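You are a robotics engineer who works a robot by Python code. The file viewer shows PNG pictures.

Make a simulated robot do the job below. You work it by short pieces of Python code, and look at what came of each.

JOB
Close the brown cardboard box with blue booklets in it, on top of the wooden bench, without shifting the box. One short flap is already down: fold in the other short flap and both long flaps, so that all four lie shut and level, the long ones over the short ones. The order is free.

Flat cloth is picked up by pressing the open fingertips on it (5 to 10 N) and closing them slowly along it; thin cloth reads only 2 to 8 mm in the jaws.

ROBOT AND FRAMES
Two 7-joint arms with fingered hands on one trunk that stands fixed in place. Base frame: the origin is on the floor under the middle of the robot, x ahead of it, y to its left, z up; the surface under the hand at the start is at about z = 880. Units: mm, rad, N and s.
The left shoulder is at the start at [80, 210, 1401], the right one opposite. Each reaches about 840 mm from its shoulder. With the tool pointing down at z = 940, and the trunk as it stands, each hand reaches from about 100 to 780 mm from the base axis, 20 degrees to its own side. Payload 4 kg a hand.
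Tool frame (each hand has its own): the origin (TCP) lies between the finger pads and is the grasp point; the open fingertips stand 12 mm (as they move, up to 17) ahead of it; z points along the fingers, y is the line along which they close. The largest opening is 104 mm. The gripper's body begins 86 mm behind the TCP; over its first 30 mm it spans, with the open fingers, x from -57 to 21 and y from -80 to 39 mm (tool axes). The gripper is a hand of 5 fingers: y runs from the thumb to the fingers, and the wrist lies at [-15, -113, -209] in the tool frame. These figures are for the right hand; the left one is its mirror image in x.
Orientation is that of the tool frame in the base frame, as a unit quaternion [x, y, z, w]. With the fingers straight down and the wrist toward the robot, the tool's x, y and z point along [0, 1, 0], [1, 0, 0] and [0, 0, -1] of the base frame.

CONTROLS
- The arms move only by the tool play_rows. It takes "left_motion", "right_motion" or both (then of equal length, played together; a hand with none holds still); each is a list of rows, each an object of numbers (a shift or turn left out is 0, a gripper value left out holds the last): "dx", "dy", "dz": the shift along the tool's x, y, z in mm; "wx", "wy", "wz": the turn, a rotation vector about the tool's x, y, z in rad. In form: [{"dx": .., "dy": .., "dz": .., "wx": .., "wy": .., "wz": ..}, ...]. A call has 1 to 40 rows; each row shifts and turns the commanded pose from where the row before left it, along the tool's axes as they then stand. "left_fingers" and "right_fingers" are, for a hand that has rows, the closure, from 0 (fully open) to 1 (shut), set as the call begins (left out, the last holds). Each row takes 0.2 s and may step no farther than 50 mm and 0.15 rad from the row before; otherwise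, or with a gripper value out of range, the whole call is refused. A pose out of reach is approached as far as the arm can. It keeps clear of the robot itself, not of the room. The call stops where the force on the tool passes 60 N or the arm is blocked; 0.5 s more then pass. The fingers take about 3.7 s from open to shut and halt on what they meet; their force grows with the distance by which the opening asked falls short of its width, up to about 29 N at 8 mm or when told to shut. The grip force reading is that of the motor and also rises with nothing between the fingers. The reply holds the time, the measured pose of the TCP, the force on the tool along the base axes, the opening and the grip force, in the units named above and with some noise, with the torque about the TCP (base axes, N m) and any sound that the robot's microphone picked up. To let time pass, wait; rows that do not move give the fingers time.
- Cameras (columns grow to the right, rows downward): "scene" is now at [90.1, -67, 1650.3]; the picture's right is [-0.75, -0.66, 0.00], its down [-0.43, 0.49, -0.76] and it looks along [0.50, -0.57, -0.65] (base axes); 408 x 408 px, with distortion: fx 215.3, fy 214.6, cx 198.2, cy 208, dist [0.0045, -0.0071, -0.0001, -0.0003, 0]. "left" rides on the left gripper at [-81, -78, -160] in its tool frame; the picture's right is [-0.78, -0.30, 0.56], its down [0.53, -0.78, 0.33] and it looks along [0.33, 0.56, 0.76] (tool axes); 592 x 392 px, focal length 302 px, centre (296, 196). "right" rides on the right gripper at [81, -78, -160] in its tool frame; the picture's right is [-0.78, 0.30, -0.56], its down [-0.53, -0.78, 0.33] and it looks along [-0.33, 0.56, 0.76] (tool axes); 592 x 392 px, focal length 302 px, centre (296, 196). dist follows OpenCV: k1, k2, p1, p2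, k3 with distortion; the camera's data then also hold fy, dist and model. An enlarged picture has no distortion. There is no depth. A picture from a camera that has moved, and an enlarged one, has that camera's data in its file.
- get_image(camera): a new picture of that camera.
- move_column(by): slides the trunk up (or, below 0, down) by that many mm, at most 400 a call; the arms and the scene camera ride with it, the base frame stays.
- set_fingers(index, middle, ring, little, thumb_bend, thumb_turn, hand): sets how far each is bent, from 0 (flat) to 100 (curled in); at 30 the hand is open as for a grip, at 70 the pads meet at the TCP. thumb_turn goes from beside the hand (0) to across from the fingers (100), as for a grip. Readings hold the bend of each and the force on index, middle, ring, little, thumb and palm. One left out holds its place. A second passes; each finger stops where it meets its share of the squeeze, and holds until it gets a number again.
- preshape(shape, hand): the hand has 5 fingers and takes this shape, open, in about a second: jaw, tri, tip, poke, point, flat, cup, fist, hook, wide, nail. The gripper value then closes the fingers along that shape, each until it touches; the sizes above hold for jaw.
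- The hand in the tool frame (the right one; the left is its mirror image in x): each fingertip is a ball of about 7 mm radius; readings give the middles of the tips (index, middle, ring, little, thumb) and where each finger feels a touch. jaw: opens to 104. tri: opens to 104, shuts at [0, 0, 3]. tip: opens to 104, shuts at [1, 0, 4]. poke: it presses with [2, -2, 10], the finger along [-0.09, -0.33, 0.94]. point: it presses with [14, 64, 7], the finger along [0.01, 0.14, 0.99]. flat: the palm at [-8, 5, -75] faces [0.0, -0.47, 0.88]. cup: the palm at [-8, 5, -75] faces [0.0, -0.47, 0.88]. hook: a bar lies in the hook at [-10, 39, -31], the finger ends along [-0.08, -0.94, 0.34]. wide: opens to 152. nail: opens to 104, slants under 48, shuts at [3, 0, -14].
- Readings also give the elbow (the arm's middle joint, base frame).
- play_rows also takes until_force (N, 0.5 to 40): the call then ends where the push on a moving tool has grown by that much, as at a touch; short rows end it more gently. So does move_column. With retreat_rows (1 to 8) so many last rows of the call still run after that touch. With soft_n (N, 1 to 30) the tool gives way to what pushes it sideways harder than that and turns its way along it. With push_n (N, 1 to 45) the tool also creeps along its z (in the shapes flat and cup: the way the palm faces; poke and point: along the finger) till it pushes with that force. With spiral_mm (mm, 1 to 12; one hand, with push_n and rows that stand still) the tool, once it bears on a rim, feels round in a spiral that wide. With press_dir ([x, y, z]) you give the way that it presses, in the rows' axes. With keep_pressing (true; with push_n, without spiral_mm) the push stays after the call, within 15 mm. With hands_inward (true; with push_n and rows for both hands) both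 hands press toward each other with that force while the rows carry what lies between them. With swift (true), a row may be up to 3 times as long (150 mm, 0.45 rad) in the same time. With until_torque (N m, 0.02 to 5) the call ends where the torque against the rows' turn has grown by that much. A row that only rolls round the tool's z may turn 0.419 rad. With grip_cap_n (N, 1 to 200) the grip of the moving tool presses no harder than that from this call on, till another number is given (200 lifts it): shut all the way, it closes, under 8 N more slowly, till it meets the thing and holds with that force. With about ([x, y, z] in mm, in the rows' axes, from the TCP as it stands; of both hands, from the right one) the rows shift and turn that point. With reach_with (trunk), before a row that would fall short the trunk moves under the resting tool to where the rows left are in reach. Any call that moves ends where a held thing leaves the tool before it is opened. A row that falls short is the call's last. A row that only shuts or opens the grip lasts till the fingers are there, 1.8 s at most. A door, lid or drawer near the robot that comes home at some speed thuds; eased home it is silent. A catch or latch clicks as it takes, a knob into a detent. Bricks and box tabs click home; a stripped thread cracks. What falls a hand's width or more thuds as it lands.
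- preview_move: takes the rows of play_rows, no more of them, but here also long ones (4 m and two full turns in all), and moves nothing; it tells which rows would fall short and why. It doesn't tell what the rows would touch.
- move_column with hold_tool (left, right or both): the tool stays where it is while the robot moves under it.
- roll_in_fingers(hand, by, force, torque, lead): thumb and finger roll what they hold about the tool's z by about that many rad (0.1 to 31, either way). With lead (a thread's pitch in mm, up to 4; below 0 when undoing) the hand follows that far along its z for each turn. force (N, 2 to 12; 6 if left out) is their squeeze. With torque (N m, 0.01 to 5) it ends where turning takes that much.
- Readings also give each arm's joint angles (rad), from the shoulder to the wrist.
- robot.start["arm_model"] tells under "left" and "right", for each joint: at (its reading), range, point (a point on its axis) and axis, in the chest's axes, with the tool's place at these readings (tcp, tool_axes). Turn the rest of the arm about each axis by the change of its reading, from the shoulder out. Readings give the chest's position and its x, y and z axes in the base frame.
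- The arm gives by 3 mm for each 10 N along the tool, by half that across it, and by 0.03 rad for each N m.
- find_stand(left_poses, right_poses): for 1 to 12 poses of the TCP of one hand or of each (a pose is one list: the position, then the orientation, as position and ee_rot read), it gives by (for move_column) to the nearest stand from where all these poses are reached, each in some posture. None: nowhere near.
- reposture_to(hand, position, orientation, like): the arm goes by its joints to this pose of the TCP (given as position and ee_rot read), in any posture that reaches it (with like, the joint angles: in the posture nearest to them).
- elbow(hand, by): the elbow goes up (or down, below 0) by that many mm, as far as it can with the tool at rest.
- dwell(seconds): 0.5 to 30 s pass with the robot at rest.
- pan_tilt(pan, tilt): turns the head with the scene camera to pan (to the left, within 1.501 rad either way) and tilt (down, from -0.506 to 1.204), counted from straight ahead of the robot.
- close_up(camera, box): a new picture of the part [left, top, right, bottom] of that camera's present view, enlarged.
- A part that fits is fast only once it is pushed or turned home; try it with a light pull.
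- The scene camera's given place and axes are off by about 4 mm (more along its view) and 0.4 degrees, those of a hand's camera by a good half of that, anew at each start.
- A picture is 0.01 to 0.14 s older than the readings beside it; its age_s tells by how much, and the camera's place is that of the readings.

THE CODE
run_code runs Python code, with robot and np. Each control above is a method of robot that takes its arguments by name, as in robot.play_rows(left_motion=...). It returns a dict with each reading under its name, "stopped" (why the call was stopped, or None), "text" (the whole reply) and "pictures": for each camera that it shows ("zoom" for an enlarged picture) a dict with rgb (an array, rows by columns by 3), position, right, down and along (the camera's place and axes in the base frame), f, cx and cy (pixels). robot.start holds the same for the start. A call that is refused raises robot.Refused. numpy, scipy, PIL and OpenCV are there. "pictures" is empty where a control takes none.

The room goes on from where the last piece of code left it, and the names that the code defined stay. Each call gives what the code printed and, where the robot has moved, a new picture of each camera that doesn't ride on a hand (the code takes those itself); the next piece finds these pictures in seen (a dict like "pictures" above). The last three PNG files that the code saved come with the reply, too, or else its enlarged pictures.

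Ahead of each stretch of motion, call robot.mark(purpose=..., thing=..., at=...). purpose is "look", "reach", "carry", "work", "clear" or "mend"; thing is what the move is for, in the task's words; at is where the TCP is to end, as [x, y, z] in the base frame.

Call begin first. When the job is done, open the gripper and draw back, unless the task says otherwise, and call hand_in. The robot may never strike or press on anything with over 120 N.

Request:
begin()

```text
The code runs in /workdir/runs/start0.
t: 0.0
left_position: [487.5, -81.9, 1333.3]
left_ee_rot: [0.706, 0.708, -0.001, -0.001]
left_contact_force: [-0.4, 0.5, -0.2]
left_wrist_torque: [0.01, 0.01, 0.04]
left_opening: 103.5
left_grip_force: 0.1
left_shape: jaw
left_bend: [30.0, 30.0, 30.0, 30.0, 30.0, 97.0]
left_finger forces: [0.0, 0.1, 0.0, 0.1, 0.1, 0.1]
left_fingertips: [[-6.1, 58.1, 3.1], [11.1, 59.1, 3.4], [27.6, 59.5, 0.2], [42.8, 56.8, -19.0], [-0.6, -59.0, 1.7]]
left_joint angles: [-0.023, 1.77, -1.278, 1.438, 1.073, -1.789, 1.34]
left_elbow: [377.5, 222.7, 1452.9]
right_position: [321.5, -482.9, 1306.5]
right_ee_rot: [0.707, 0.707, 0.0, -0.001]
right_contact_force: [0.7, -0.1, 0.3]
right_wrist_torque: [-0.02, -0.02, 0.0]
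right_opening: 103.6
right_grip_force: 0.0
right_shape: jaw
right_bend: [30.0, 30.0, 30.0, 30.0, 30.0, 97.0]
right_finger forces: [0.0, 0.0, 0.0, 0.0, 0.1, 0.1]
right_fingertips: [[6.6, 58.0, 3.7], [-10.8, 58.6, 4.2], [-27.9, 59.1, 0.1], [-42.3, 57.6, -19.2], [-0.1, -59.2, 1.4]]
right_joint angles: [1.655, 1.148, -0.597, 1.831, 1.356, -1.923, -0.147]
right_elbow: [45.0, -475.3, 1263.1]
trunk travel left (down, up): [-776.0, 64.0]
chest position: [2.8, -1.4, 1401.2]
chest axes: [[1.0, 0.0, -0.0021], [0.0, 1.0, 0.0016], [0.0021, -0.0016, 1.0]]
head pan, tilt: [-0.848, 0.707]
at 0 s; pictures: scene
```

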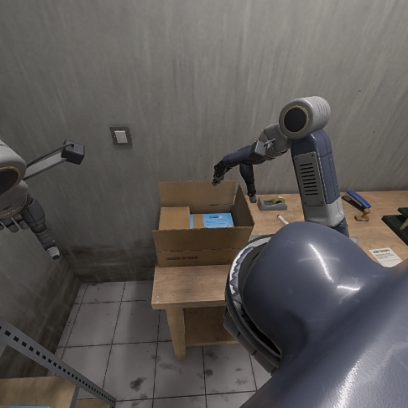

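```python
import json
from PIL import Image
print({k:(v if k not in('pictures','text') else None) for k,v in robot.start.items()})
p=robot.start['pictures']['scene']
print({k:v for k,v in p.items() if k!='rgb'})
z=robot.close_up(camera='scene',box=[135,160,275,300])
print(z['text'])
zz=z['pictures']['zoom'];print({k:v for k,v in zz.items() if k!='rgb'},zz['rgb'].shape)
Image.fromarray(zz['rgb']).save('z0.png')
L=robot.get_image(camera='left')['pictures']['left'];R=robot.get_image(camera='right')['pictures']['right']
Image.fromarray(L['rgb']).save('l0.png');Image.fromarray(R['rgb']).save('r0.png')
for q in (L,R): print({k:v for k,v in q.items() if k!='rgb'})
```

```text
{'stopped': None, 'text': None, 't': 0.0, 'left_position': [487.5, -81.9, 1333.3], 'left_ee_rot': [0.706, 0.708, -0.001, -0.001], 'left_contact_force': [-0.4, 0.5, -0.2], 'left_wrist_torque': [0.01, 0.01, 0.04], 'left_opening': 103.5, 'left_grip_force': 0.1, 'left_shape': 'jaw', 'left_bend': [30.0, 30.0, 30.0, 30.0, 30.0, 97.0], 'left_finger forces': [0.0, 0.1, 0.0, 0.1, 0.1, 0.1], 'left_fingertips': [[-6.1, 58.1, 3.1], [11.1, 59.1, 3.4], [27.6, 59.5, 0.2], [42.8, 56.8, -19.0], [-0.6, -59.0, 1.7]], 'left_joint angles': [-0.023, 1.77, -1.278, 1.438, 1.073, -1.789, 1.34], 'left_elbow': [377.5, 222.7, 1452.9], 'right_position': [321.5, -482.9, 1306.5], 'right_ee_rot': [0.707, 0.707, 0.0, -0.001], 'right_contact_force': [0.7, -0.1, 0.3], 'right_wrist_torque': [-0.02, -0.02, 0.0], 'right_opening': 103.6, 'right_grip_force': 0.0, 'right_shape': 'jaw', 'right_bend': [30.0, 30.0, 30.0, 30.0, 30.0, 97.0], 'right_finger forces': [0.0, 0.0, 0.0, 0.0, 0.1, 0.1], 'right_fingertips': [[6.6, 58.0, 3.7], [-10.8, 58.6, 4.2], [-27.9, 59.1, 0.1], [-42.3, 57.6, -19.2], [-0.1, -59.2, 1.4]], 'right_joint angles': [1.655, 1.148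, -0.597, 1.831, 1.356, -1.923, -0.147], 'right_elbow': [45.0, -475.3, 1263.1], 'trunk travel left (down, up)': [-776.0, 64.0], 'chest position': [2.8, -1.4, 1401.2], 'chest axes': [[1.0, 0.0, -0.0021], [0.0, 1.0, 0.0016], [0.0021, -0.0016, 1.0]], 'head pan, tilt': [-0.848, 0.707], 'pictures': None, 'arm_model': {'left': {'at': [-0.02321, 1.76907, -1.27671, 1.43867, 1.07408, -1.78826, 1.33989], 'range': [[-1.8675, 1.8675], [-1.15192, 2.16421], [-2.56563, 2.56563], [0.03491, 2.56563], [-2.86234, 2.86234], [-2.00713, 2.00713], [-3.00197, 3.00197]], 'point': [[76.9, 212.4, 69.9], [77.0, 212.3, -0.1], [165.2, 210.3, 17.8], [372.5, 224.6, 53.9], [357.7, 131.4, 80.4], [367.9, -62.3, 143.5], [410.1, -62.4, 87.7]], 'axis': [[-0.0021, 0.0016, 1.0], [-0.0233, -0.9997, 0.0016], [-0.9797, 0.0225, -0.1991], [0.1837, -0.2956, -0.9375], [-0.0498, 0.9497, -0.3092], [-0.7755, -0.2319, -0.5872], [-0.6038, 0.0008, 0.7971]], 'slides': [False, False, False, False, False, False, False], 'tcp': [481.9, -77.6, -65.4], 'tool_axes': [[-0.0021, 1.0, -0.0025], [1.0, 0.0021, 0.0025], [0.0025, -0.0025, -1.0]]}, 'right': {'at': [1.65405, 1.14843, -0.59655, 1.83085, 1.3563, -1.92318, -0.14731], 'range': [[-1.8675, 1.8675], [-1.15192, 2.16421], [-2.56563, 2.56563], [0.03491, 2.56563], [-2.86234, 2.86234], [-2.00713, 2.00713], [-3.00197, 3.00197]], 'point': [[76.9, -207.6, 70.6], [77.0, -207.7, 0.6], [70.3, -289.6, -36.2], [43.9, -472.9, -137.1], [93.7, -466.5, -52.8], [202.1, -494.4, 117.7], [244.4, -494.5, 61.9]], 'axis': [[0.0021, -0.0016, -1.0], [-0.9965, 0.0832, -0.0022], [-0.075, -0.9097, -0.4085], [-0.8446, -0.1598, 0.5109], [0.5315, -0.1366, 0.836], [-0.1175, -0.9893, -0.0869], [0.6039, -0.0017, -0.7971]], 'slides': [False, False, False, False, False, False, False], 'tcp': [316.1, -479.8, -91.2],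 'tool_axes': [[0.0005, 1.0, -0.0018], [1.0, -0.0005, 0.0026], [0.0026, -0.0018, -1.0]]}}}
{'position': array([  90.1,  -67. , 1650.3]), 'right': array([-7.506e-01, -6.607e-01,  5.000e-04]), 'down': array([-0.4306,  0.4886, -0.7588]), 'along': array([ 0.5011, -0.5698, -0.6513]), 'f': 215.3, 'cx': 198.2, 'cy': 208.0, 'fy': 214.6, 'dist': array([ 0.0045, -0.0071, -0.0001, -0.0003,  0.    ]), 'model': 'radial', 'age_s': 0.027}
2.91 times; it has an f, cx and cy of its own
{'position': array([  90.1,  -67. , 1650.3]), 'right': array([-7.506e-01, -6.607e-01,  5.000e-04]), 'down': array([-0.4306,  0.4886, -0.7588]), 'along': array([ 0.5011, -0.5698, -0.6513]), 'f': 625.6, 'cx': 184.1, 'cy': 139.8, 'age_s': 0.027} (408, 408, 3)
{'position': array([ 410.3, -162.8, 1491.5]), 'right': array([-0.2955, -0.7762, -0.557 ]), 'down': array([-0.7782,  0.5338, -0.331 ]), 'along': array([ 0.5542,  0.3356, -0.7617]), 'f': 301.8, 'cx': 296.0, 'cy': 196.0, 'age_s': 0.024}
{'position': array([ 245.2, -402.9, 1467.1]), 'right': array([ 0.297 , -0.7764,  0.5558]), 'down': array([-0.7777, -0.5345, -0.331 ]), 'along': array([ 0.5541, -0.334 , -0.7625]), 'f': 301.8, 'cx': 296.0, 'cy': 196.0, 'age_s': 0.054}
at 0 s; pictures: z0.png, l0.png, r0.png
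```

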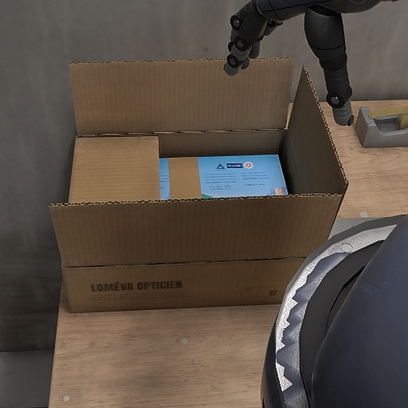

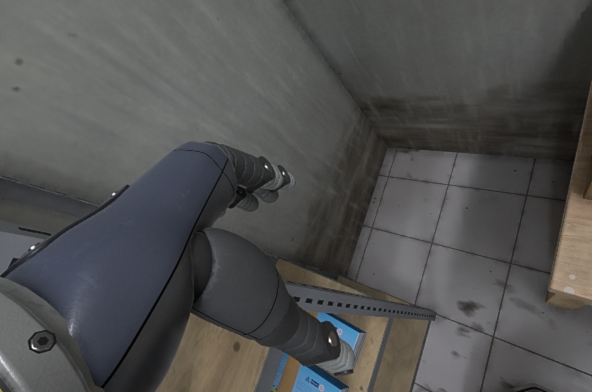

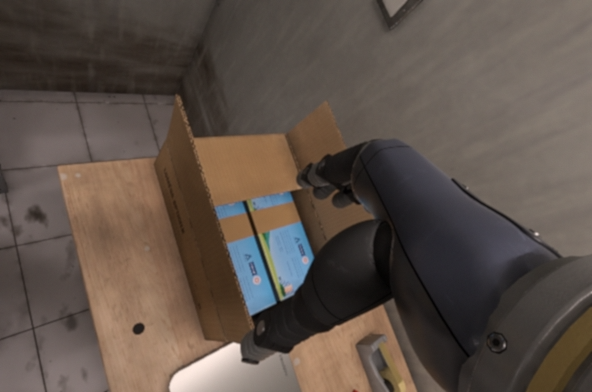

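```python
import cv2
def up(p,name,k=2,grid=True):
    im=cv2.resize(np.ascontiguousarray(p['rgb']),None,fx=k,fy=k,interpolation=cv2.INTER_CUBIC)
    Image.fromarray(im).save(name)
S1=robot.close_up(camera='scene',box=[145,170,265,290])['pictures']['zoom']
R1=robot.close_up(camera='right',box=[130,70,410,350])['pictures']['zoom']
print(S1['rgb'].shape,R1['rgb'].shape)
print({k:v for k,v in R1.items() if k!='rgb'})
up(S1,'s1.png',2.5);up(R1,'r1.png',2)
```

```text
(408, 408, 3) (392, 592, 3)
{'position': array([ 245.2, -402.9, 1467.1]), 'right': array([ 0.297 , -0.7764,  0.5558]), 'down': array([-0.7777, -0.5345, -0.331 ]), 'along': array([ 0.5541, -0.334 , -0.7625]), 'f': 422.5, 'cx': 332.4, 'cy': 176.4, 'age_s': 0.054}
at 0 s; pictures: s1.png, r1.png
```

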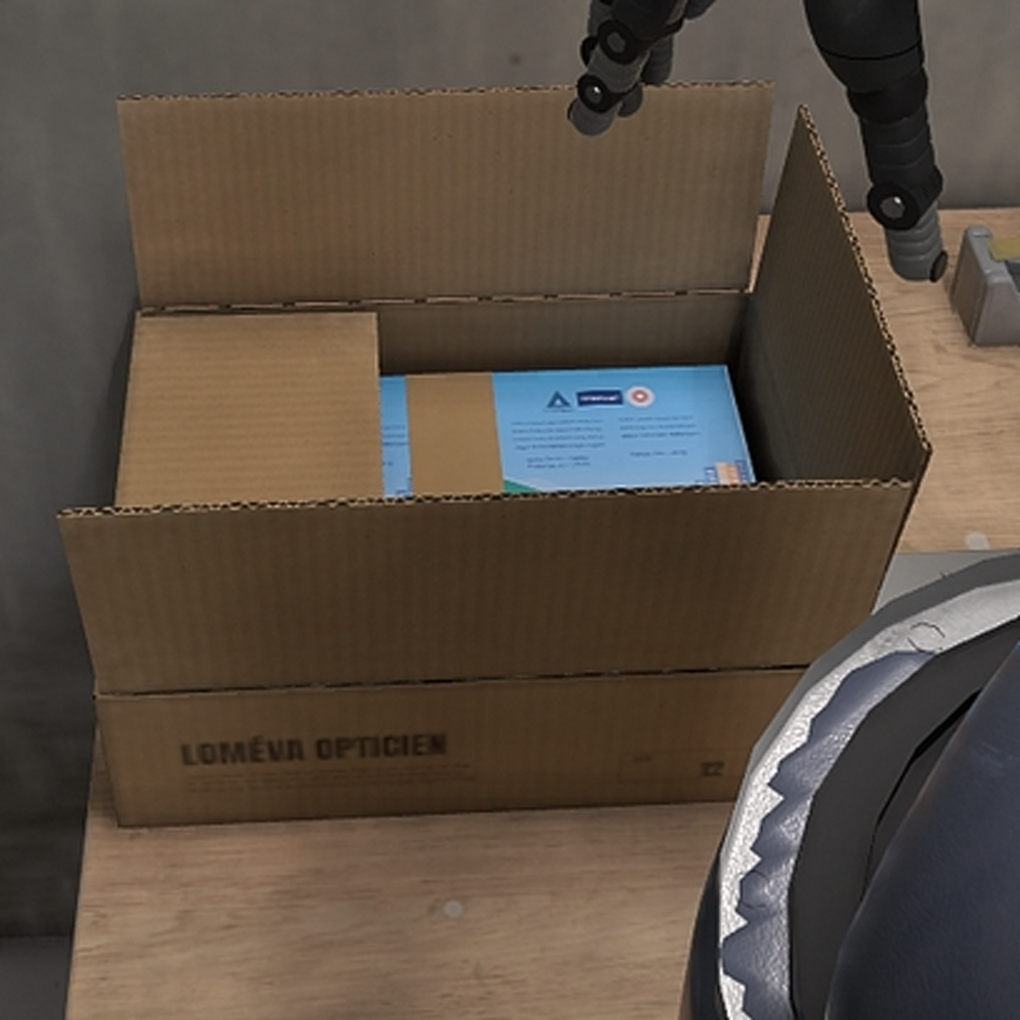

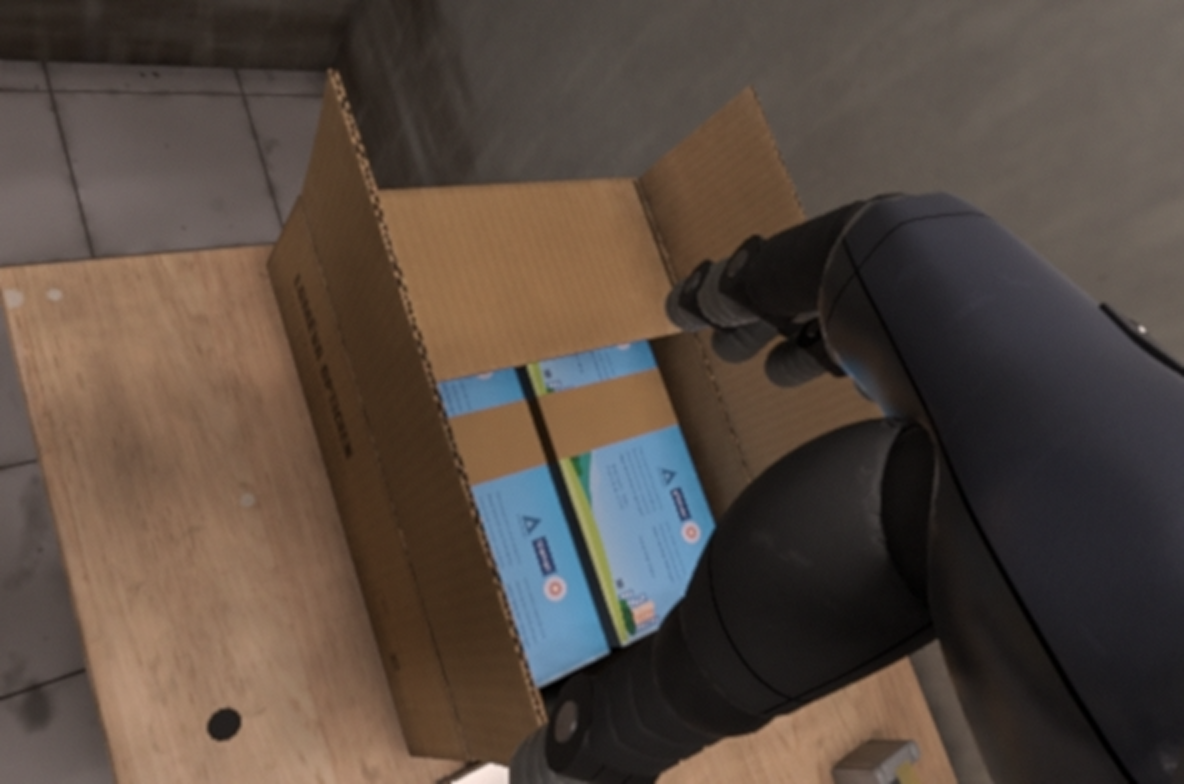

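```python
np.set_printoptions(precision=3,suppress=True,linewidth=150)
def ray(p,u,v,k=1):
    u=(u+.5)/k-.5;v=(v+.5)/k-.5
    d=np.array(p['along'])+np.array(p['right'])*(u-p['cx'])/p['f']+np.array(p['down'])*(v-p['cy'])/p.get('fy',p['f'])
    return np.array(p['position'],float),d/np.linalg.norm(d)
def tri(*rs):
    A=np.zeros((3,3));b=np.zeros(3)
    for o,d in rs:
        M=np.eye(3)-np.outer(d,d);A+=M;b+=M@o
    x=np.linalg.solve(A,b)
    return x,[round(float(np.linalg.norm(np.cross(x-o,d))),1) for o,d in rs]
def onz(r,z):
    o,d=r;return o+d*(z-o[2])/d[2]
def proj(p,X,k=1):
    d=np.array(X,float)-p['position'];z=d@p['along']
    u=p['cx']+p['f']*(d@p['right'])/z;v=p['cy']+p.get('fy',p['f'])*(d@p['down'])/z
    return np.stack([(u+.5)*k-.5,(v+.5)*k-.5],-1)
pts={'nearTipL':((58,514),(333,70)),'nearTipR':((910,483),(543,724)),'farTipL':((118,97),(751,87)),'farHingeL':((139,311),(637,179)),
'nearHingeL':((95,696),(302,194)),'botL':((118,826),(268,263)),'shortdownFar':((377,313),(690,332)),'logo':((640,397),(691,532)),'dot':((453,909),(247,500))}
P={}
for n,(a,b) in pts.items():
    P[n],e=tri(ray(S1,*a,2.5),ray(R1,*b,2));print(n,P[n],e)
for n,a in {'botL':(118,826),'dot':(453,909),'botmid':(730,801)}.items(): print(n,onz(ray(S1,*a,2.5),880))
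for n,a in {'botL':(268,263),'dot':(247,500),'botR':(411,754)}.items(): print(n,onz(ray(R1,*a,2),880))
```

```text
nearTipL [ 535.921 -340.916 1114.333] [6.0, 6.0]
nearTipR [ 294.268 -558.115 1137.905] [8.2, 8.2]
farTipL [ 743.811 -549.667 1114.492] [7.6, 7.6]
farHingeL [ 736.219 -539.384  980.523] [7.2, 7.2]
nearHingeL [ 549.322 -349.598  979.579] [5.7, 5.7]
botL [ 549.046 -348.789  878.356] [6.8, 6.8]
shortdownFar [ 639.776 -632.302  976.317] [5.7, 5.7]
logo [ 501.215 -698.942  952.983] [4.5, 4.5]
dot [ 396.572 -423.736  880.269] [5.8, 5.8]
botL [ 555.852 -347.999  880.   ]
dot [ 402.46 -422.47  880.  ]
botmid [ 338.821 -558.398  880.   ]
botL [ 540.733 -350.534  880.   ]
dot [ 391.055 -425.66   880.   ]
botR [ 297.027 -594.042  880.   ]
at 0 s; pictures: none, as the robot has not moved
```

```python
from scipy.optimize import least_squares
from scipy.spatial.transform import Rotation as Ro, Slerp
def cor(p,c):
    q=dict(p);Rm=Ro.from_rotvec(c[3:]).as_matrix()
    q['position']=np.array(p['position'])+c[:3]
    for k in('right','down','along'): q[k]=Rm@np.array(p[k])
    return q
def model(x):
    ox,oy,z0,yaw,Lb,Wb,Hb,Fl,Fs,an,af,asr,asl=x[:13]
    u=np.array([np.cos(yaw),np.sin(yaw),0]);v=np.array([-np.sin(yaw),np.cos(yaw),0]);O=np.array([ox,oy,z0]);Z=np.array([0,0,1.])
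    B=lambda a,b,c:O+a*u+b*v+c*Z
    return dict(nearTipL=B(2,Fl*np.cos(an),Hb+Fl*np.sin(an)),nearTipR=B(Lb-2,Fl*np.cos(an),Hb+Fl*np.sin(an)),
      farTipL=B(2,Wb-Fl*np.cos(af),Hb+Fl*np.sin(af)),farTipR=B(Lb-2,Wb-Fl*np.cos(af),Hb+Fl*np.sin(af)),
      farHingeL=B(0,Wb,Hb),farHingeR=B(Lb,Wb,Hb),nearHingeL=B(0,0,Hb),nearHingeR=B(Lb,0,Hb),botL=B(0,0,0),botR=B(Lb,0,0),
      sdFar=B(Fs*np.cos(asl),Wb-5,Hb-2+Fs*np.sin(asl)),sTipFar=B(Lb-Fs*np.cos(asr),Wb-5,Hb-3+Fs*np.sin(asr)),sTipNear=B(Lb-Fs*np.cos(asr),5,Hb-3+Fs*np.sin(asr)))
oS=dict(nearTipL=(58,514),nearTipR=(910,483),farTipL=(118,97),farTipR=(774,82),farHingeL=(137,311),farHingeR=(753,289),nearHingeL=(95,696),botL=(118,826),sdFar=(377,313),sTipFar=(803,104),sTipNear=(930,449))
oR=dict(nearTipL=(333,70),nearTipR=(543,724),farTipL=(751,87),farHingeL=(637,179),nearHingeL=(302,194),botL=(268,263),botR=(411,754),nearHingeR=(466,760))
def res(x):
    m=model(x);s=cor(S1,x[13:19]);r=cor(R1,x[19:25]);e=[]
    for n,a in oS.items(): e+=list((proj(s,m[n],2.5)-a)/2)
    for n,a in oR.items(): e+=list((proj(r,m[n],2)-a)/2)
    for n in('logo','dot'):
        X,_=tri(ray(s,*pts[n][0],2.5),ray(r,*pts[n][1],2));e+=list((proj(s,X,2.5)-pts[n][0])/2)+list((proj(r,X,2)-pts[n][1])/2)
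        if n=='dot': e.append((X[2]-x[2])/1)
    e+=list(x[13:16]/3.5)+list(x[16:19]/.006)+list(x[19:22]/2.2)+list(x[22:25]/.004)+[(x[2]-880)/5]
    return np.array(e)
x0=np.r_[549,-349,880,np.radians(-135),348,267,100,134,134,1.68,1.66,1.6,0,np.zeros(12)]
f=least_squares(res,x0,x_scale=np.r_[1,1,1,.01,1,1,1,1,1,.01,.01,.01,.01,[1,1,1,.001,.001,.001]*2]);X=f.x
print(X[:3],np.degrees(X[3]),X[4:9],np.degrees(X[9:13]));print(X[13:19],X[19:25]);print(f.fun.round(1))
cS=X[13:19];cR=X[19:25]
U=np.array([np.cos(X[3]),np.sin(X[3]),0]);V=np.array([-np.sin(X[3]),np.cos(X[3]),0]);Z=np.array([0,0,1.]);O=np.array([X[0],X[1],0])
B=lambda a,b,c:O+a*U+b*V+c*Z
toB=lambda p:np.array([(np.array(p)-O)@U,(np.array(p)-O)@V,p[2]])
s=cor(S1,cS);r=cor(R1,cR)
print('logo',toB(tri(ray(s,640,397,2.5),ray(r,691,532,2))[0]))
print('bench back',toB(onz(ray(s,1000,208,2.5),X[2])),toB(onz(ray(s,765,215,2.5),X[2])),toB(onz(ray(r,910,660,2),X[2])),toB(onz(ray(r,950,780,2),X[2])))
print('wall foot',toB(onz(ray(L,390,147),0)),toB(onz(ray(L,570,163),0)))
print('tcp',toB(robot.start['right_position']),toB(robot.start['left_position']),toB([80,-210,1401]))
S2=robot.close_up(camera='scene',box=[200,90,340,230])['pictures']['zoom'];up(S2,'s2.png',2.5)
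Rr=Ro.from_quat(robot.start['right_ee_rot']).as_matrix()
for t in robot.start['right_fingertips']:
    w=np.array(robot.start['right_position'])+Rr@t;print(proj(S1,w,2.5),proj(s,w,2.5))
```

```text
[ 554.615 -336.417  876.909] -135.46695656887348 [345.336 266.609 103.296 127.265 133.54 ] [93.997 99.912 94.615 -1.016]
[ 10.215   6.105 -11.556  -0.      0.005   0.002] [-4.036 -2.412  5.164  0.025 -0.018  0.005]
[-1.3 -0.1 -2.6  0.4  0.8  0.4 -2.3 -0.4  0.7 -1.2  0.4  0.4 -1.3 -0.4  0.5  1.3  0.9 -0.   0.8 -1.2 -0.6  2.   1.5  0.2  4.4 11.9 -1.7  1.9 -1.3
 -0.4 -1.1 -0.9  0.7  0.6 -1.7 -4.1 -0.2 -7.5  1.3  0.9  0.3 -1.1  2.4  1.4  0.6 -1.9 -1.4  2.9  1.7 -3.3 -0.1  0.9  0.4 -1.8 -1.1  2.3  6.2 -4.5
  1.2 -0.6]
logo [282.569 238.75  924.833]
bench back [564.746 468.757 876.909] [400.982 468.468 876.909] [472.426 466.53  876.909] [581.069 455.767 876.909]
wall foot [-737.268  464.765    0.   ] [ 23.9   459.379   0.   ]
tcp [ 268.907  -59.068 1306.5  ] [-130.655 -228.5   1333.3  ] [ 249.669 -422.973 1401.   ]
[613.042 139.58 ] [650.731 109.006]
[643.06  117.932] [680.654  87.606]
[672.839  86.153] [710.597  55.779]
[706.112  22.005] [745.049  -9.438]
[937.156 271.544] [983.607 242.249]
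at 0 s; pictures: s2.png
```

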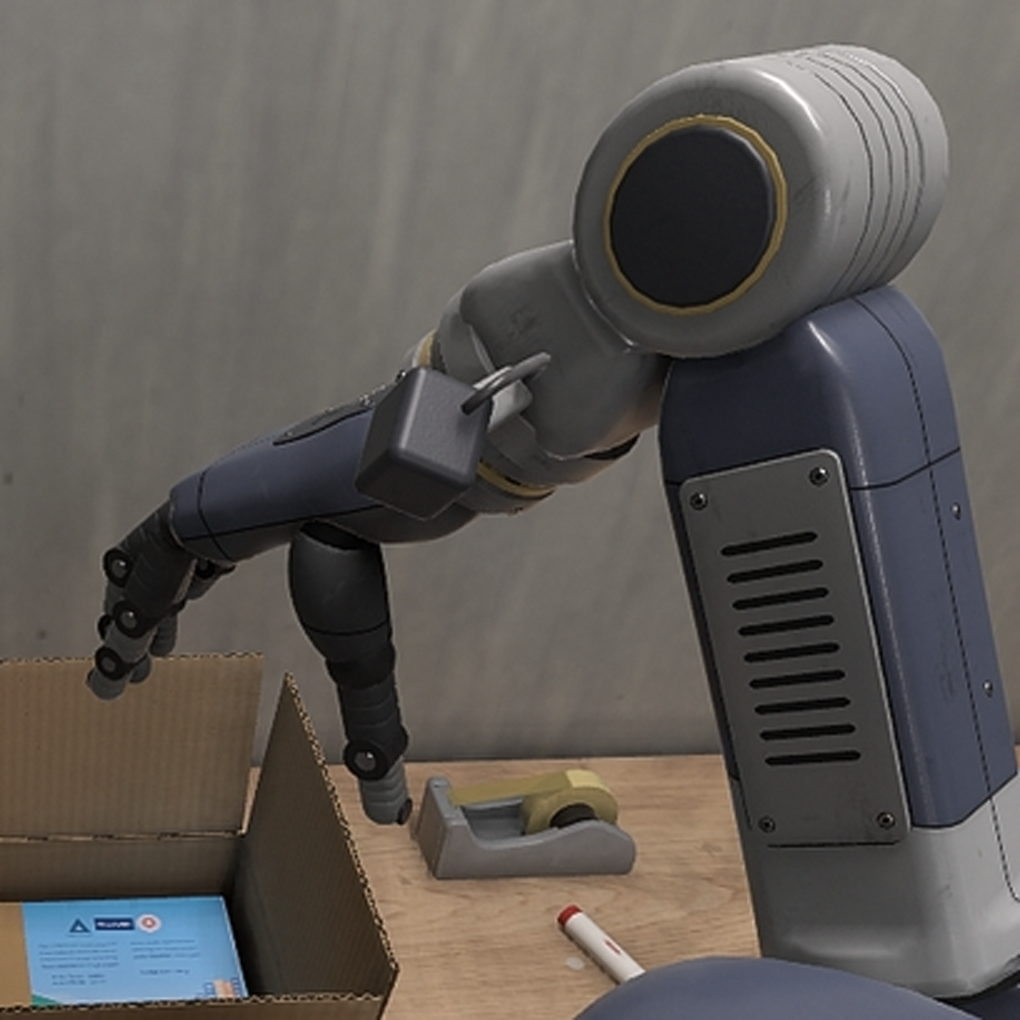

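```python
oR.pop('nearTipR')
tipsW=[np.array(robot.start['right_position'])+Rr@t for t in robot.start['right_fingertips']]
def res2(x):
    s=cor(S1,x[13:19])
    return np.r_[res(x),(proj(s,tipsW[0],2.5)-(591,116))/6,(proj(s,tipsW[4],2.5)-(914,256))/6]
f=least_squares(res2,x0,loss='soft_l1',f_scale=1.5,x_scale=np.r_[1,1,1,.01,1,1,1,1,1,.01,.01,.01,.01,[1,1,1,.001,.001,.001]*2]);X=f.x
print(X[:3],np.degrees(X[3]),X[4:9],np.degrees(X[9:13]));print(X[13:19],X[19:25]);print(f.fun.round(1))
cS=X[13:19];cR=X[19:25]
U=np.array([np.cos(X[3]),np.sin(X[3]),0]);V=np.array([-np.sin(X[3]),np.cos(X[3]),0]);O=np.array([X[0],X[1],0])
s=cor(S1,cS);r=cor(R1,cR)
print('logo',toB(tri(ray(s,640,397,2.5),ray(r,691,532,2))[0]))
print('bench back',toB(onz(ray(s,1000,208,2.5),X[2])),toB(onz(ray(s,765,215,2.5),X[2])),toB(onz(ray(r,910,660,2),X[2])),toB(onz(ray(r,950,780,2),X[2])))
print('tcp',toB(robot.start['right_position']),toB(robot.start['left_position']),toB([80,-210,1401]))
for n,p_ in model(X).items(): print(n,p_,toB(p_))
```

```text
[ 541.493 -350.926  876.573] -135.28735850699644 [347.151 265.806 103.766 133.821 134.675] [96.192 95.303 94.652 -0.477]
[-2.301 -3.237 -5.749 -0.002  0.01   0.   ] [-1.591 -0.407  3.29   0.001  0.001 -0.002]
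[-1.   0.   0.5  0.1 -1.1  0.8 -0.4  0.1  0.1 -0.3 -0.6  1.3 -0.3 -0.9  0.9  0.5  0.7 -0.   0.4 -0.3 -0.3  1.2  0.3  0.1  1.  -0.2  0.4 -0.6 -0.3
  0.5  0.2  0.6 -0.6  0.1  2.4  0.  -0.4 -0.2 -0.   0.4  0.3  0.1  0.1 -0.2 -0.9 -0.7 -0.9 -1.6 -0.4  1.6  0.  -0.7 -0.2  1.5  0.3  0.2 -0.6 -0.7
  0.5  0.6  0.7 -0.4]
logo [281.002 228.845 936.142]
bench back [571.481 470.087 876.573] [406.041 469.761 876.573] [476.019 472.515 876.573] [587.652 463.958 876.573]
tcp [ 249.187  -60.99  1306.5  ] [-150.904 -229.169 1333.3  ] [ 228.809 -424.832 1401.   ]
nearTipL [ 529.917 -342.076 1113.379] [   2.     -14.434 1113.379]
nearTipR [ 286.058 -583.5   1113.379] [ 345.151  -14.434 1113.379]
farTipL [ 735.782 -550.016 1113.587] [   2.     278.175 1113.587]
farTipR [ 491.924 -791.441 1113.587] [ 345.151  278.175 1113.587]
farHingeL [ 728.501 -539.82   980.338] [ -0.    265.806 980.338]
farHingeR [ 481.801 -784.058  980.338] [347.151 265.806 980.338]
nearHingeL [ 541.493 -350.926  980.338] [  0.      0.    980.338]
nearHingeR [ 294.792 -595.165  980.338] [347.151  -0.    980.338]
botL [ 541.493 -350.926  876.573] [  0.      0.    876.573]
botR [ 294.792 -595.165  876.573] [347.151  -0.    876.573]
sdFar [ 629.281 -631.014  977.216] [134.67  260.806 977.216]
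sTipFar [ 470.52  -788.19  1111.569] [ 358.074  260.806 1111.569]
sTipNear [ 290.548 -606.403 1111.569] [ 358.074    5.    1111.569]
at 0 s; pictures: none, as the robot has not moved
```

```python
last=robot.start
R0=Ro.from_matrix(np.array([[0,1,0],[1,0,0],[0,0,-1.]]).T)
def ori(yaw,pitch):  # yaw about base z (deg); pitch>0 lowers the fingers against the thumb
    return Ro.from_euler('z',yaw,degrees=True)*Ro.from_euler('y',pitch,degrees=True)*R0
IDX=np.array([6.5,58.3,3.6]);MID=np.array([-11,58.8,4.])
def cur(): return np.array(last['right_position']),Ro.from_quat(last['right_ee_rot'])
def rows_of(poses):
    p,Rm=cur();out=[]
    for q,Q in poses:
        d=Rm.inv().apply(q-p);w=(Rm.inv()*Q).as_rotvec()
        out.append(dict(zip(('dx','dy','dz','wx','wy','wz'),map(float,np.r_[d,w]))));p,Rm=q,Q
    return out
def pose(tipB,Q,T): return B(*tipB)-Q.apply(T),Q
def tipnow(T):
    p,Q=cur();return toB(p+Q.apply(T))
from math import comb
def bez(ctrl,Q1,T,n):
    c=np.array([tipnow(T)]+list(ctrl),float);m=len(c)-1
    t=np.linspace(0,1,400);C=sum(comb(m,i)*(t**i*(1-t)**(m-i))[:,None]*c[i] for i in range(m+1))
    sl=np.r_[0,np.cumsum(np.linalg.norm(np.diff(C,axis=0),axis=1))];sl/=sl[-1]
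    S=Slerp([0,1],Ro.concatenate([cur()[1],Q1]));out=[]
    for k in range(1,n+1):
        e=k/n;e=.35*e+.65*(3*e*e-2*e**3);e=min(e,1)
        out.append(pose([np.interp(e,sl,C[:,j]) for j in range(3)],S(e),T))
    return out
def rep(r_):
    global last;last=r_
    p,Q=cur();F=np.array(r_['right_contact_force'])
    print('t',r_['t'],'stopped',r_['stopped'],'F(u,v,z)',np.array([F@U,F@V,F[2]]).round(1),'fingerF',r_['right_finger forces'],'bend',r_['right_bend'])
    print(' tips',[toB(p+Q.apply(t)).round(1).tolist() for t in r_['right_fingertips']],'elbow',toB(r_['right_elbow']).round())
    for k in r_:
        if k not in robot.start: print(' ',k,r_[k])
def play(poses,**kw):
    r_=robot.play_rows(right_motion=rows_of(poses),**kw);rep(r_);return r_
def look(name='s.png'):
    global Sx
    Sx=robot.close_up(camera='scene',box=[145,170,265,290])['pictures']['zoom'];up(Sx,name,2.5);return Sx
def lookR(name='r.png'):
    global Rx
    Rx=robot.get_image(camera='right')['pictures']['right'];up(Rx,name,2);return Rx
print(ori(0,15).apply([0,59,3]),ori(0,15).apply([0,-59,2]))
ps=bez([(330,90,1260),(400,145,1210),(384,145,1086)],ori(0,0),IDX,12)
for p_,Q in ps: print(toB(p_+Q.apply(IDX)).round())
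rw=rows_of(ps);print(max(np.linalg.norm([r_['dx'],r_['dy'],r_['dz']]) for r_ in rw))
def short_arc(a,r=108,off=9):
    a=np.radians(a);return (345-r*np.cos(a)+off*np.sin(a),145,977+r*np.sin(a)+off*np.cos(a))
spitch=lambda a:float(np.clip((95-a)/80,0,1)*18)
arc=[pose(short_arc(a),ori(0,spitch(a)),IDX) for a in np.linspace(95,-10,15)]
pv=robot.preview_move(right_motion=rows_of(ps+arc));print(pv['text'])
```

```text
[ 56.213   0.    -18.168] [-57.507   0.     13.338]
[ 214.  -15. 1299.]
[ 231.    1. 1293.]
[ 253.   20. 1284.]
[ 278.   42. 1273.]
[ 305.   66. 1259.]
[ 331.   89. 1240.]
[ 355.  110. 1216.]
[ 373.  127. 1186.]
[ 383.  138. 1154.]
[ 386.  143. 1125.]
[ 386.  145. 1101.]
[ 384.  145. 1086.]
40.124057878494796
every row is in reach
right fingertips at the last pose, as now bent (base frame): [[474.0, -621.0, 969.0], [475.0, -638.0, 968.0], [476.0, -655.0, 972.0], [480.0, -670.0, 991.0], [363.0, -627.0, 1006.0]]
at 0 s; pictures: scene
```

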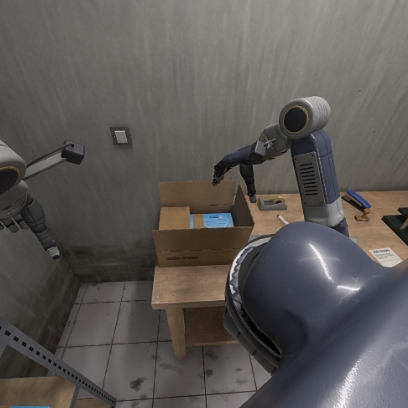

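```python
robot.mark(purpose='reach',thing='the upright short flap',at=ps[-1][0].tolist())
play(ps);look();lookR()
```

```text
t 3.6 stopped None F(u,v,z) [ 0.  -0.8  0.5] fingerF [0.0, 0.0, 0.0, 0.0, 0.0, 0.0] bend [30.0, 30.0, 30.0, 30.0, 30.0, 97.0]
 tips [[383.1, 144.5, 1087.2], [394.9, 157.3, 1086.7], [406.6, 169.8, 1090.8], [417.8, 178.9, 1110.1], [471.1, 66.8, 1089.1]] elbow [ 424. -243. 1253.]
  right joints allow a turn about the tool's z of [2.967, -0.349]
at 4 s; pictures: scene, s.png, r.png
```

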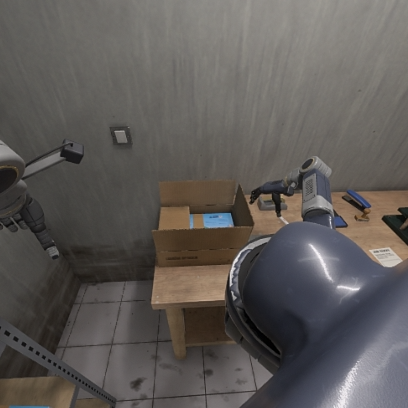

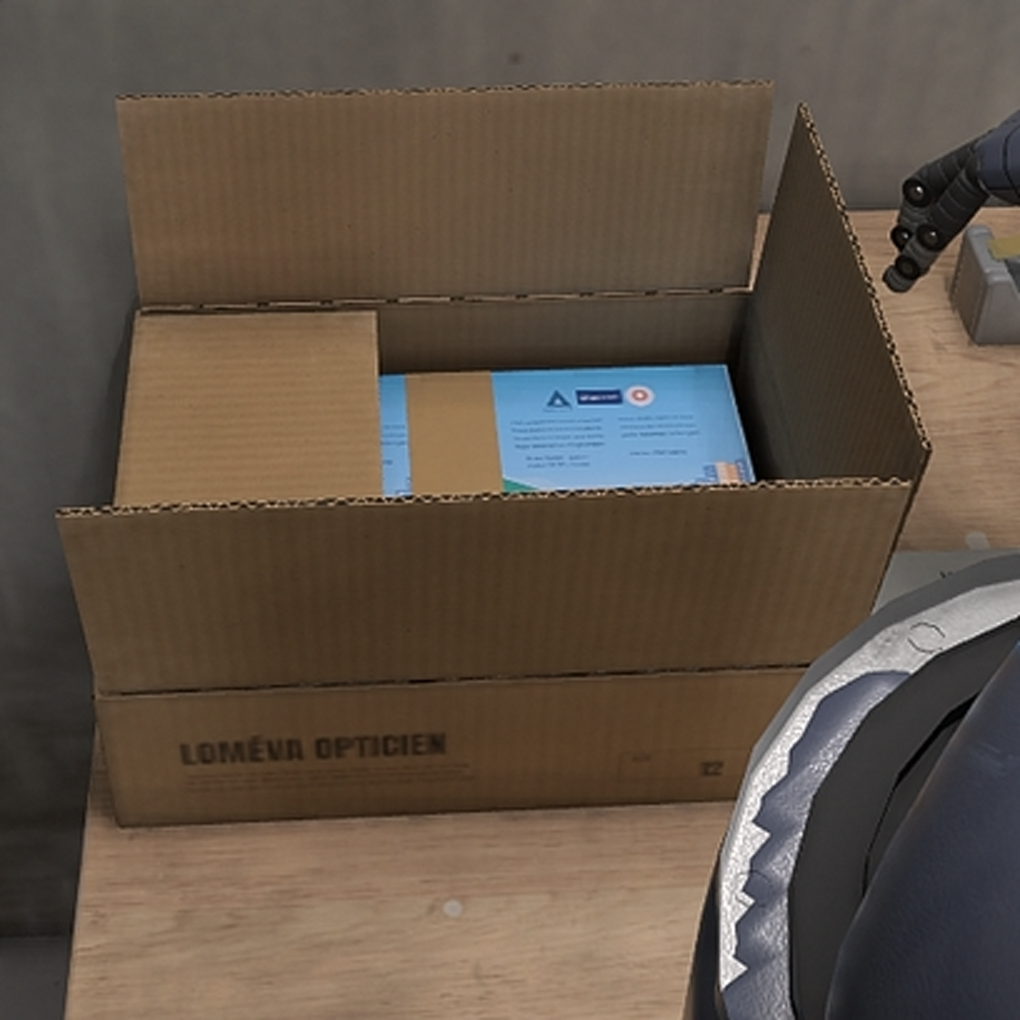

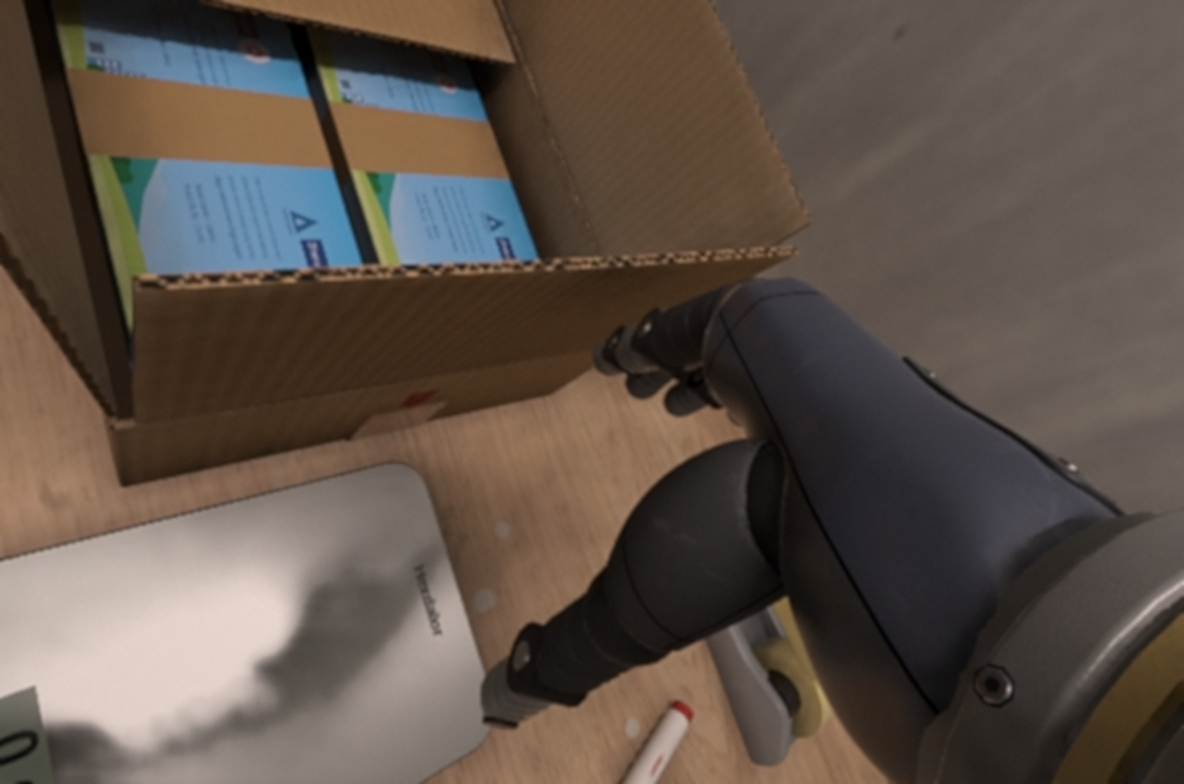

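```python
R2=Rx
oR2=dict(sTipNear=(135,281),sTipFar=(796,250),farTipR=(809,223),nearHingeR=(111,424),botR=(123,485),sdFar=(515,61))
m=model(X)
for n,a in oR2.items(): print(n,proj(cor(R2,cR),m[n],2).round(),a)
def res3(x):
    m=model(x);r=cor(R2,x[25:31]);e=[]
    for n,a in oR2.items(): e+=list((proj(r,m[n],2)-a)/3)
    return np.r_[res2(x),e,x[25:28]/2.2,x[28:31]/.004]
f=least_squares(res3,np.r_[X,np.zeros(6)],loss='soft_l1',f_scale=1.5,x_scale=np.r_[1,1,1,.01,1,1,1,1,1,.01,.01,.01,.01,[1,1,1,.001,.001,.001]*3]);X3=f.x
print(X3[:3],np.degrees(X3[3]),X3[4:9],np.degrees(X3[9:13]));print(X3[13:19],X3[19:25],X3[25:]);print(f.fun.round(1))
for n,p_ in model(X3).items(): print(n,toB(p_))
print(last['right_joint angles'])
```

```text
sTipNear [134. 300.] (135, 281)
sTipFar [799. 261.] (796, 250)
farTipR [811. 234.] (809, 223)
nearHingeR [119. 434.] (111, 424)
botR [127. 492.] (123, 485)
sdFar [518.  73.] (515, 61)
[ 541.181 -350.168  877.563] -135.05830023996398 [346.013 264.266 103.918 133.284 133.864] [96.3   95.385 94.707 -0.184]
[-2.491 -5.159 -6.746 -0.002  0.009  0.004] [-0.859 -0.088  2.509  0.001  0.     0.   ] [-2.368 -0.8    0.375 -0.004 -0.001 -0.004]
[-0.9  0.1  0.4 -0.1 -1.1  1.  -0.4  0.1  0.  -0.1 -0.5  1.3 -0.2 -1.2  1.1  0.5  0.4 -0.3  0.4 -0.  -0.4  1.   0.2  0.2  0.8 -0.3  0.1 -0.7 -0.3
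  0.5  0.1  0.7 -0.4  0.1  2.8 -0.1 -0.4 -0.2 -0.   0.3  0.2  0.1  0.1 -0.2 -0.8 -0.7 -1.5 -1.9 -0.3  1.6  0.6 -0.4 -0.   1.1  0.2  0.1  0.1 -0.5
  0.8  0.5  1.1 -0.3 -1.1  0.1  0.5  0.2  0.3  0.3  1.3 -0.3  0.1 -0.1  0.   0.7 -1.1 -0.4  0.2 -0.9 -0.2 -1.1]
nearTipL [   1.747  -15.376 1113.96 ]
nearTipR [ 343.757  -14.009 1113.96 ]
farTipL [   0.582  276.023 1114.177]
farTipR [ 342.592  277.391 1114.177]
farHingeL [ -1.368 263.506 981.481]
farHingeR [344.642 264.889 981.481]
nearHingeL [ -0.311  -0.758 981.481]
nearHingeR [345.699   0.625 981.481]
botL [ -0.311  -0.758 877.563]
botR [345.699   0.625 877.563]
sdFar [132.514 259.041 979.051]
sTipFar [ 355.648  259.933 1111.893]
sTipNear [ 356.664    5.669 1111.893]
[1.56, 1.122, -0.658, 0.665, 1.185, -1.414, -1.192]
at 4 s; pictures: none, as the robot has not moved
```

```python
def short_arc(a,r=108,off=9):
    a=np.radians(a);return (345-r*np.cos(a)+off*np.sin(a),145,978+r*np.sin(a)+off*np.cos(a))
sp=lambda a:pose(short_arc(a),ori(0,spitch(a)),IDX)
robot.mark(purpose='work',thing='the upright short flap',at=sp(0)[0].tolist())
play([sp(a) for a in np.linspace(100,40,13)]);look();lookR()
```

```text
t 6.7 stopped None F(u,v,z) [-0.7  0.4 -0.3] fingerF [0.0, 0.1, 0.0, 0.0, 0.0, 0.0] bend [30.0, 30.0, 30.0, 30.0, 30.0, 97.0]
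 tips [[272.0, 145.2, 1054.9], [283.9, 157.9, 1054.3], [295.0, 171.0, 1058.2], [303.2, 183.1, 1077.3], [357.4, 69.6, 1082.8]] elbow [ 389. -220. 1243.]
  right joints allow a turn about the tool's z of [2.618, -0.524]
at 7 s; pictures: scene, s.png, r.png
```

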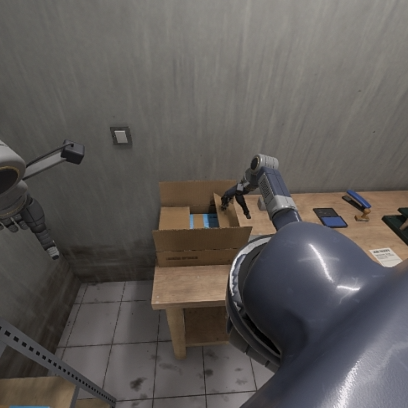

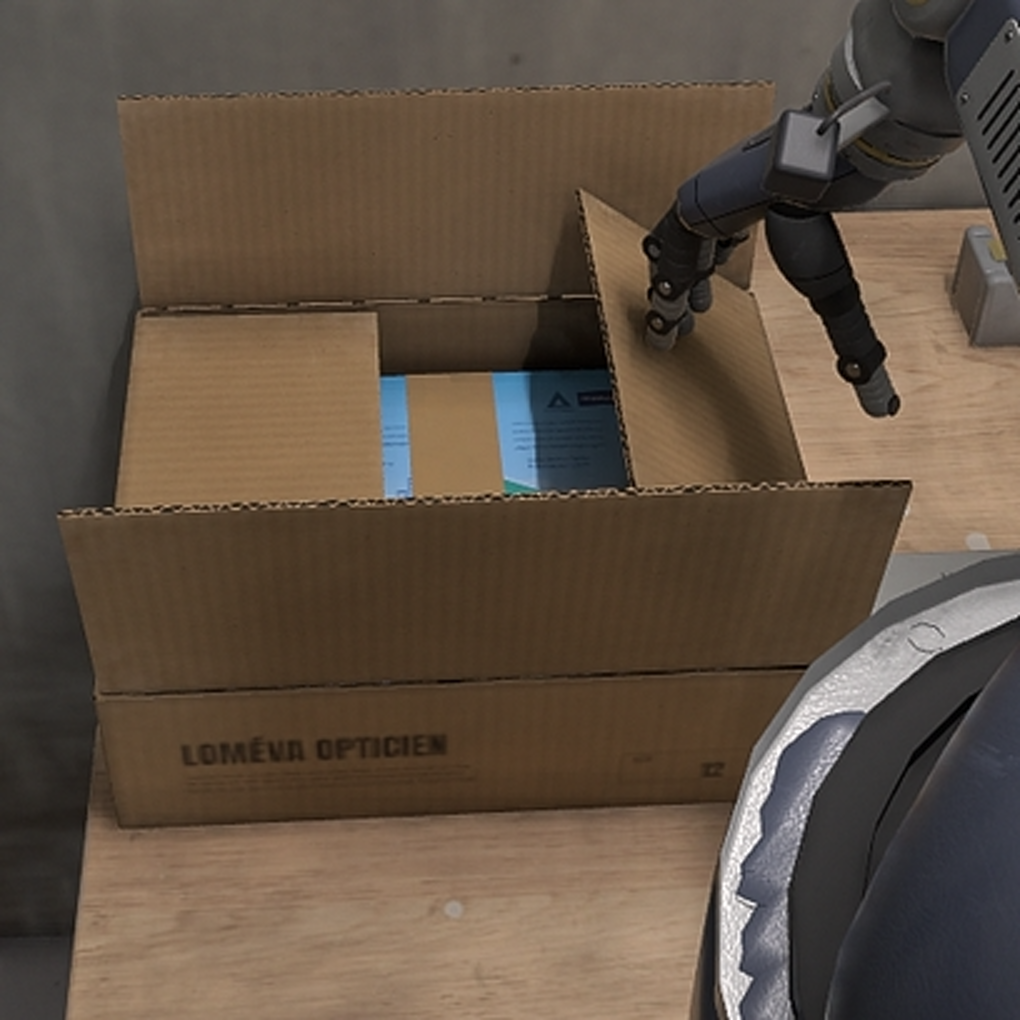

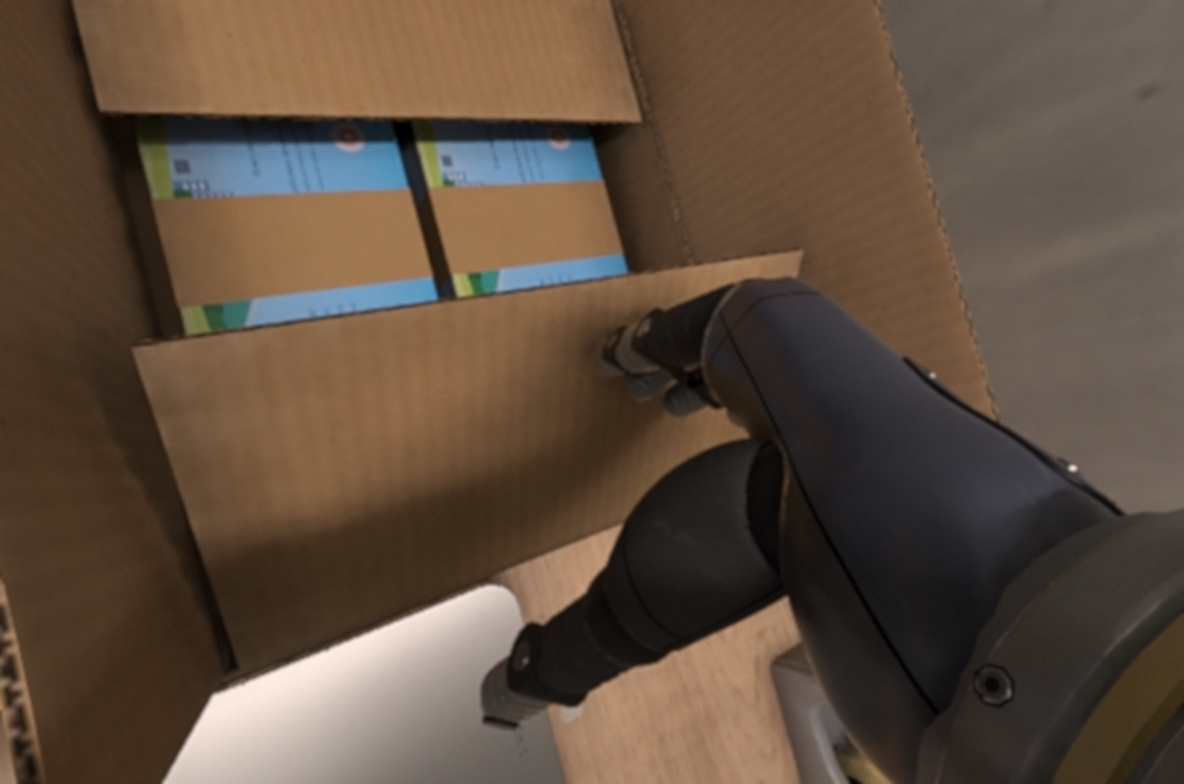

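```python
cS=X3[13:19];cR=X3[25:31]
def onv(r,v):
    o,d=r;ob=toB(o);db=np.array([d@U,d@V,d[2]]);return ob+db*(v-ob[1])/db[1]
print(toB(tri(ray(cor(Sx,cS),580,188,2.5),ray(cor(Rx,cR),802,251,2))[0]),onv(ray(cor(Sx,cS),580,188,2.5),260))
print(toB(tri(ray(cor(Sx,cS),377,313,2.5),ray(cor(Rx,cR),641,121,2))[0]))
play([sp(a) for a in np.linspace(37.5,0.5,15)],until_force=4);look();lookR()
```

```text
[ 242.888  267.706 1055.041] [ 241.673  260.    1061.364]
[132.155 263.873 973.888]
t 10.5 stopped stopped in row 15 (right hand): the force on the tool changed by as much as was asked; the commanded pose now lies on the row's line, as far along as the tool got F(u,v,z) [ 0.7 -0.3  1.8] fingerF [0.0, 1.5, 0.1, 0.1, 0.0, 0.1] bend [30.0, 31.0, 30.0, 30.0, 30.0, 97.0]
 tips [[233.9, 145.4, 992.3], [245.3, 158.0, 992.1], [256.6, 171.4, 995.3], [263.7, 184.8, 1014.2], [317.9, 72.2, 1029.6]] elbow [ 355. -211. 1230.]
  right_touch [None, [-8.6, 60.6, 13.0], None, None, None]
  right joints allow a turn about the tool's z of [2.269, -0.524]
  heard thud
  stopped in row 15 (right hand) the force on the tool changed by as much as was asked; the commanded pose now lies on the row's line, as far along as the tool got
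at 10 s; pictures: scene, s.png, r.png
```

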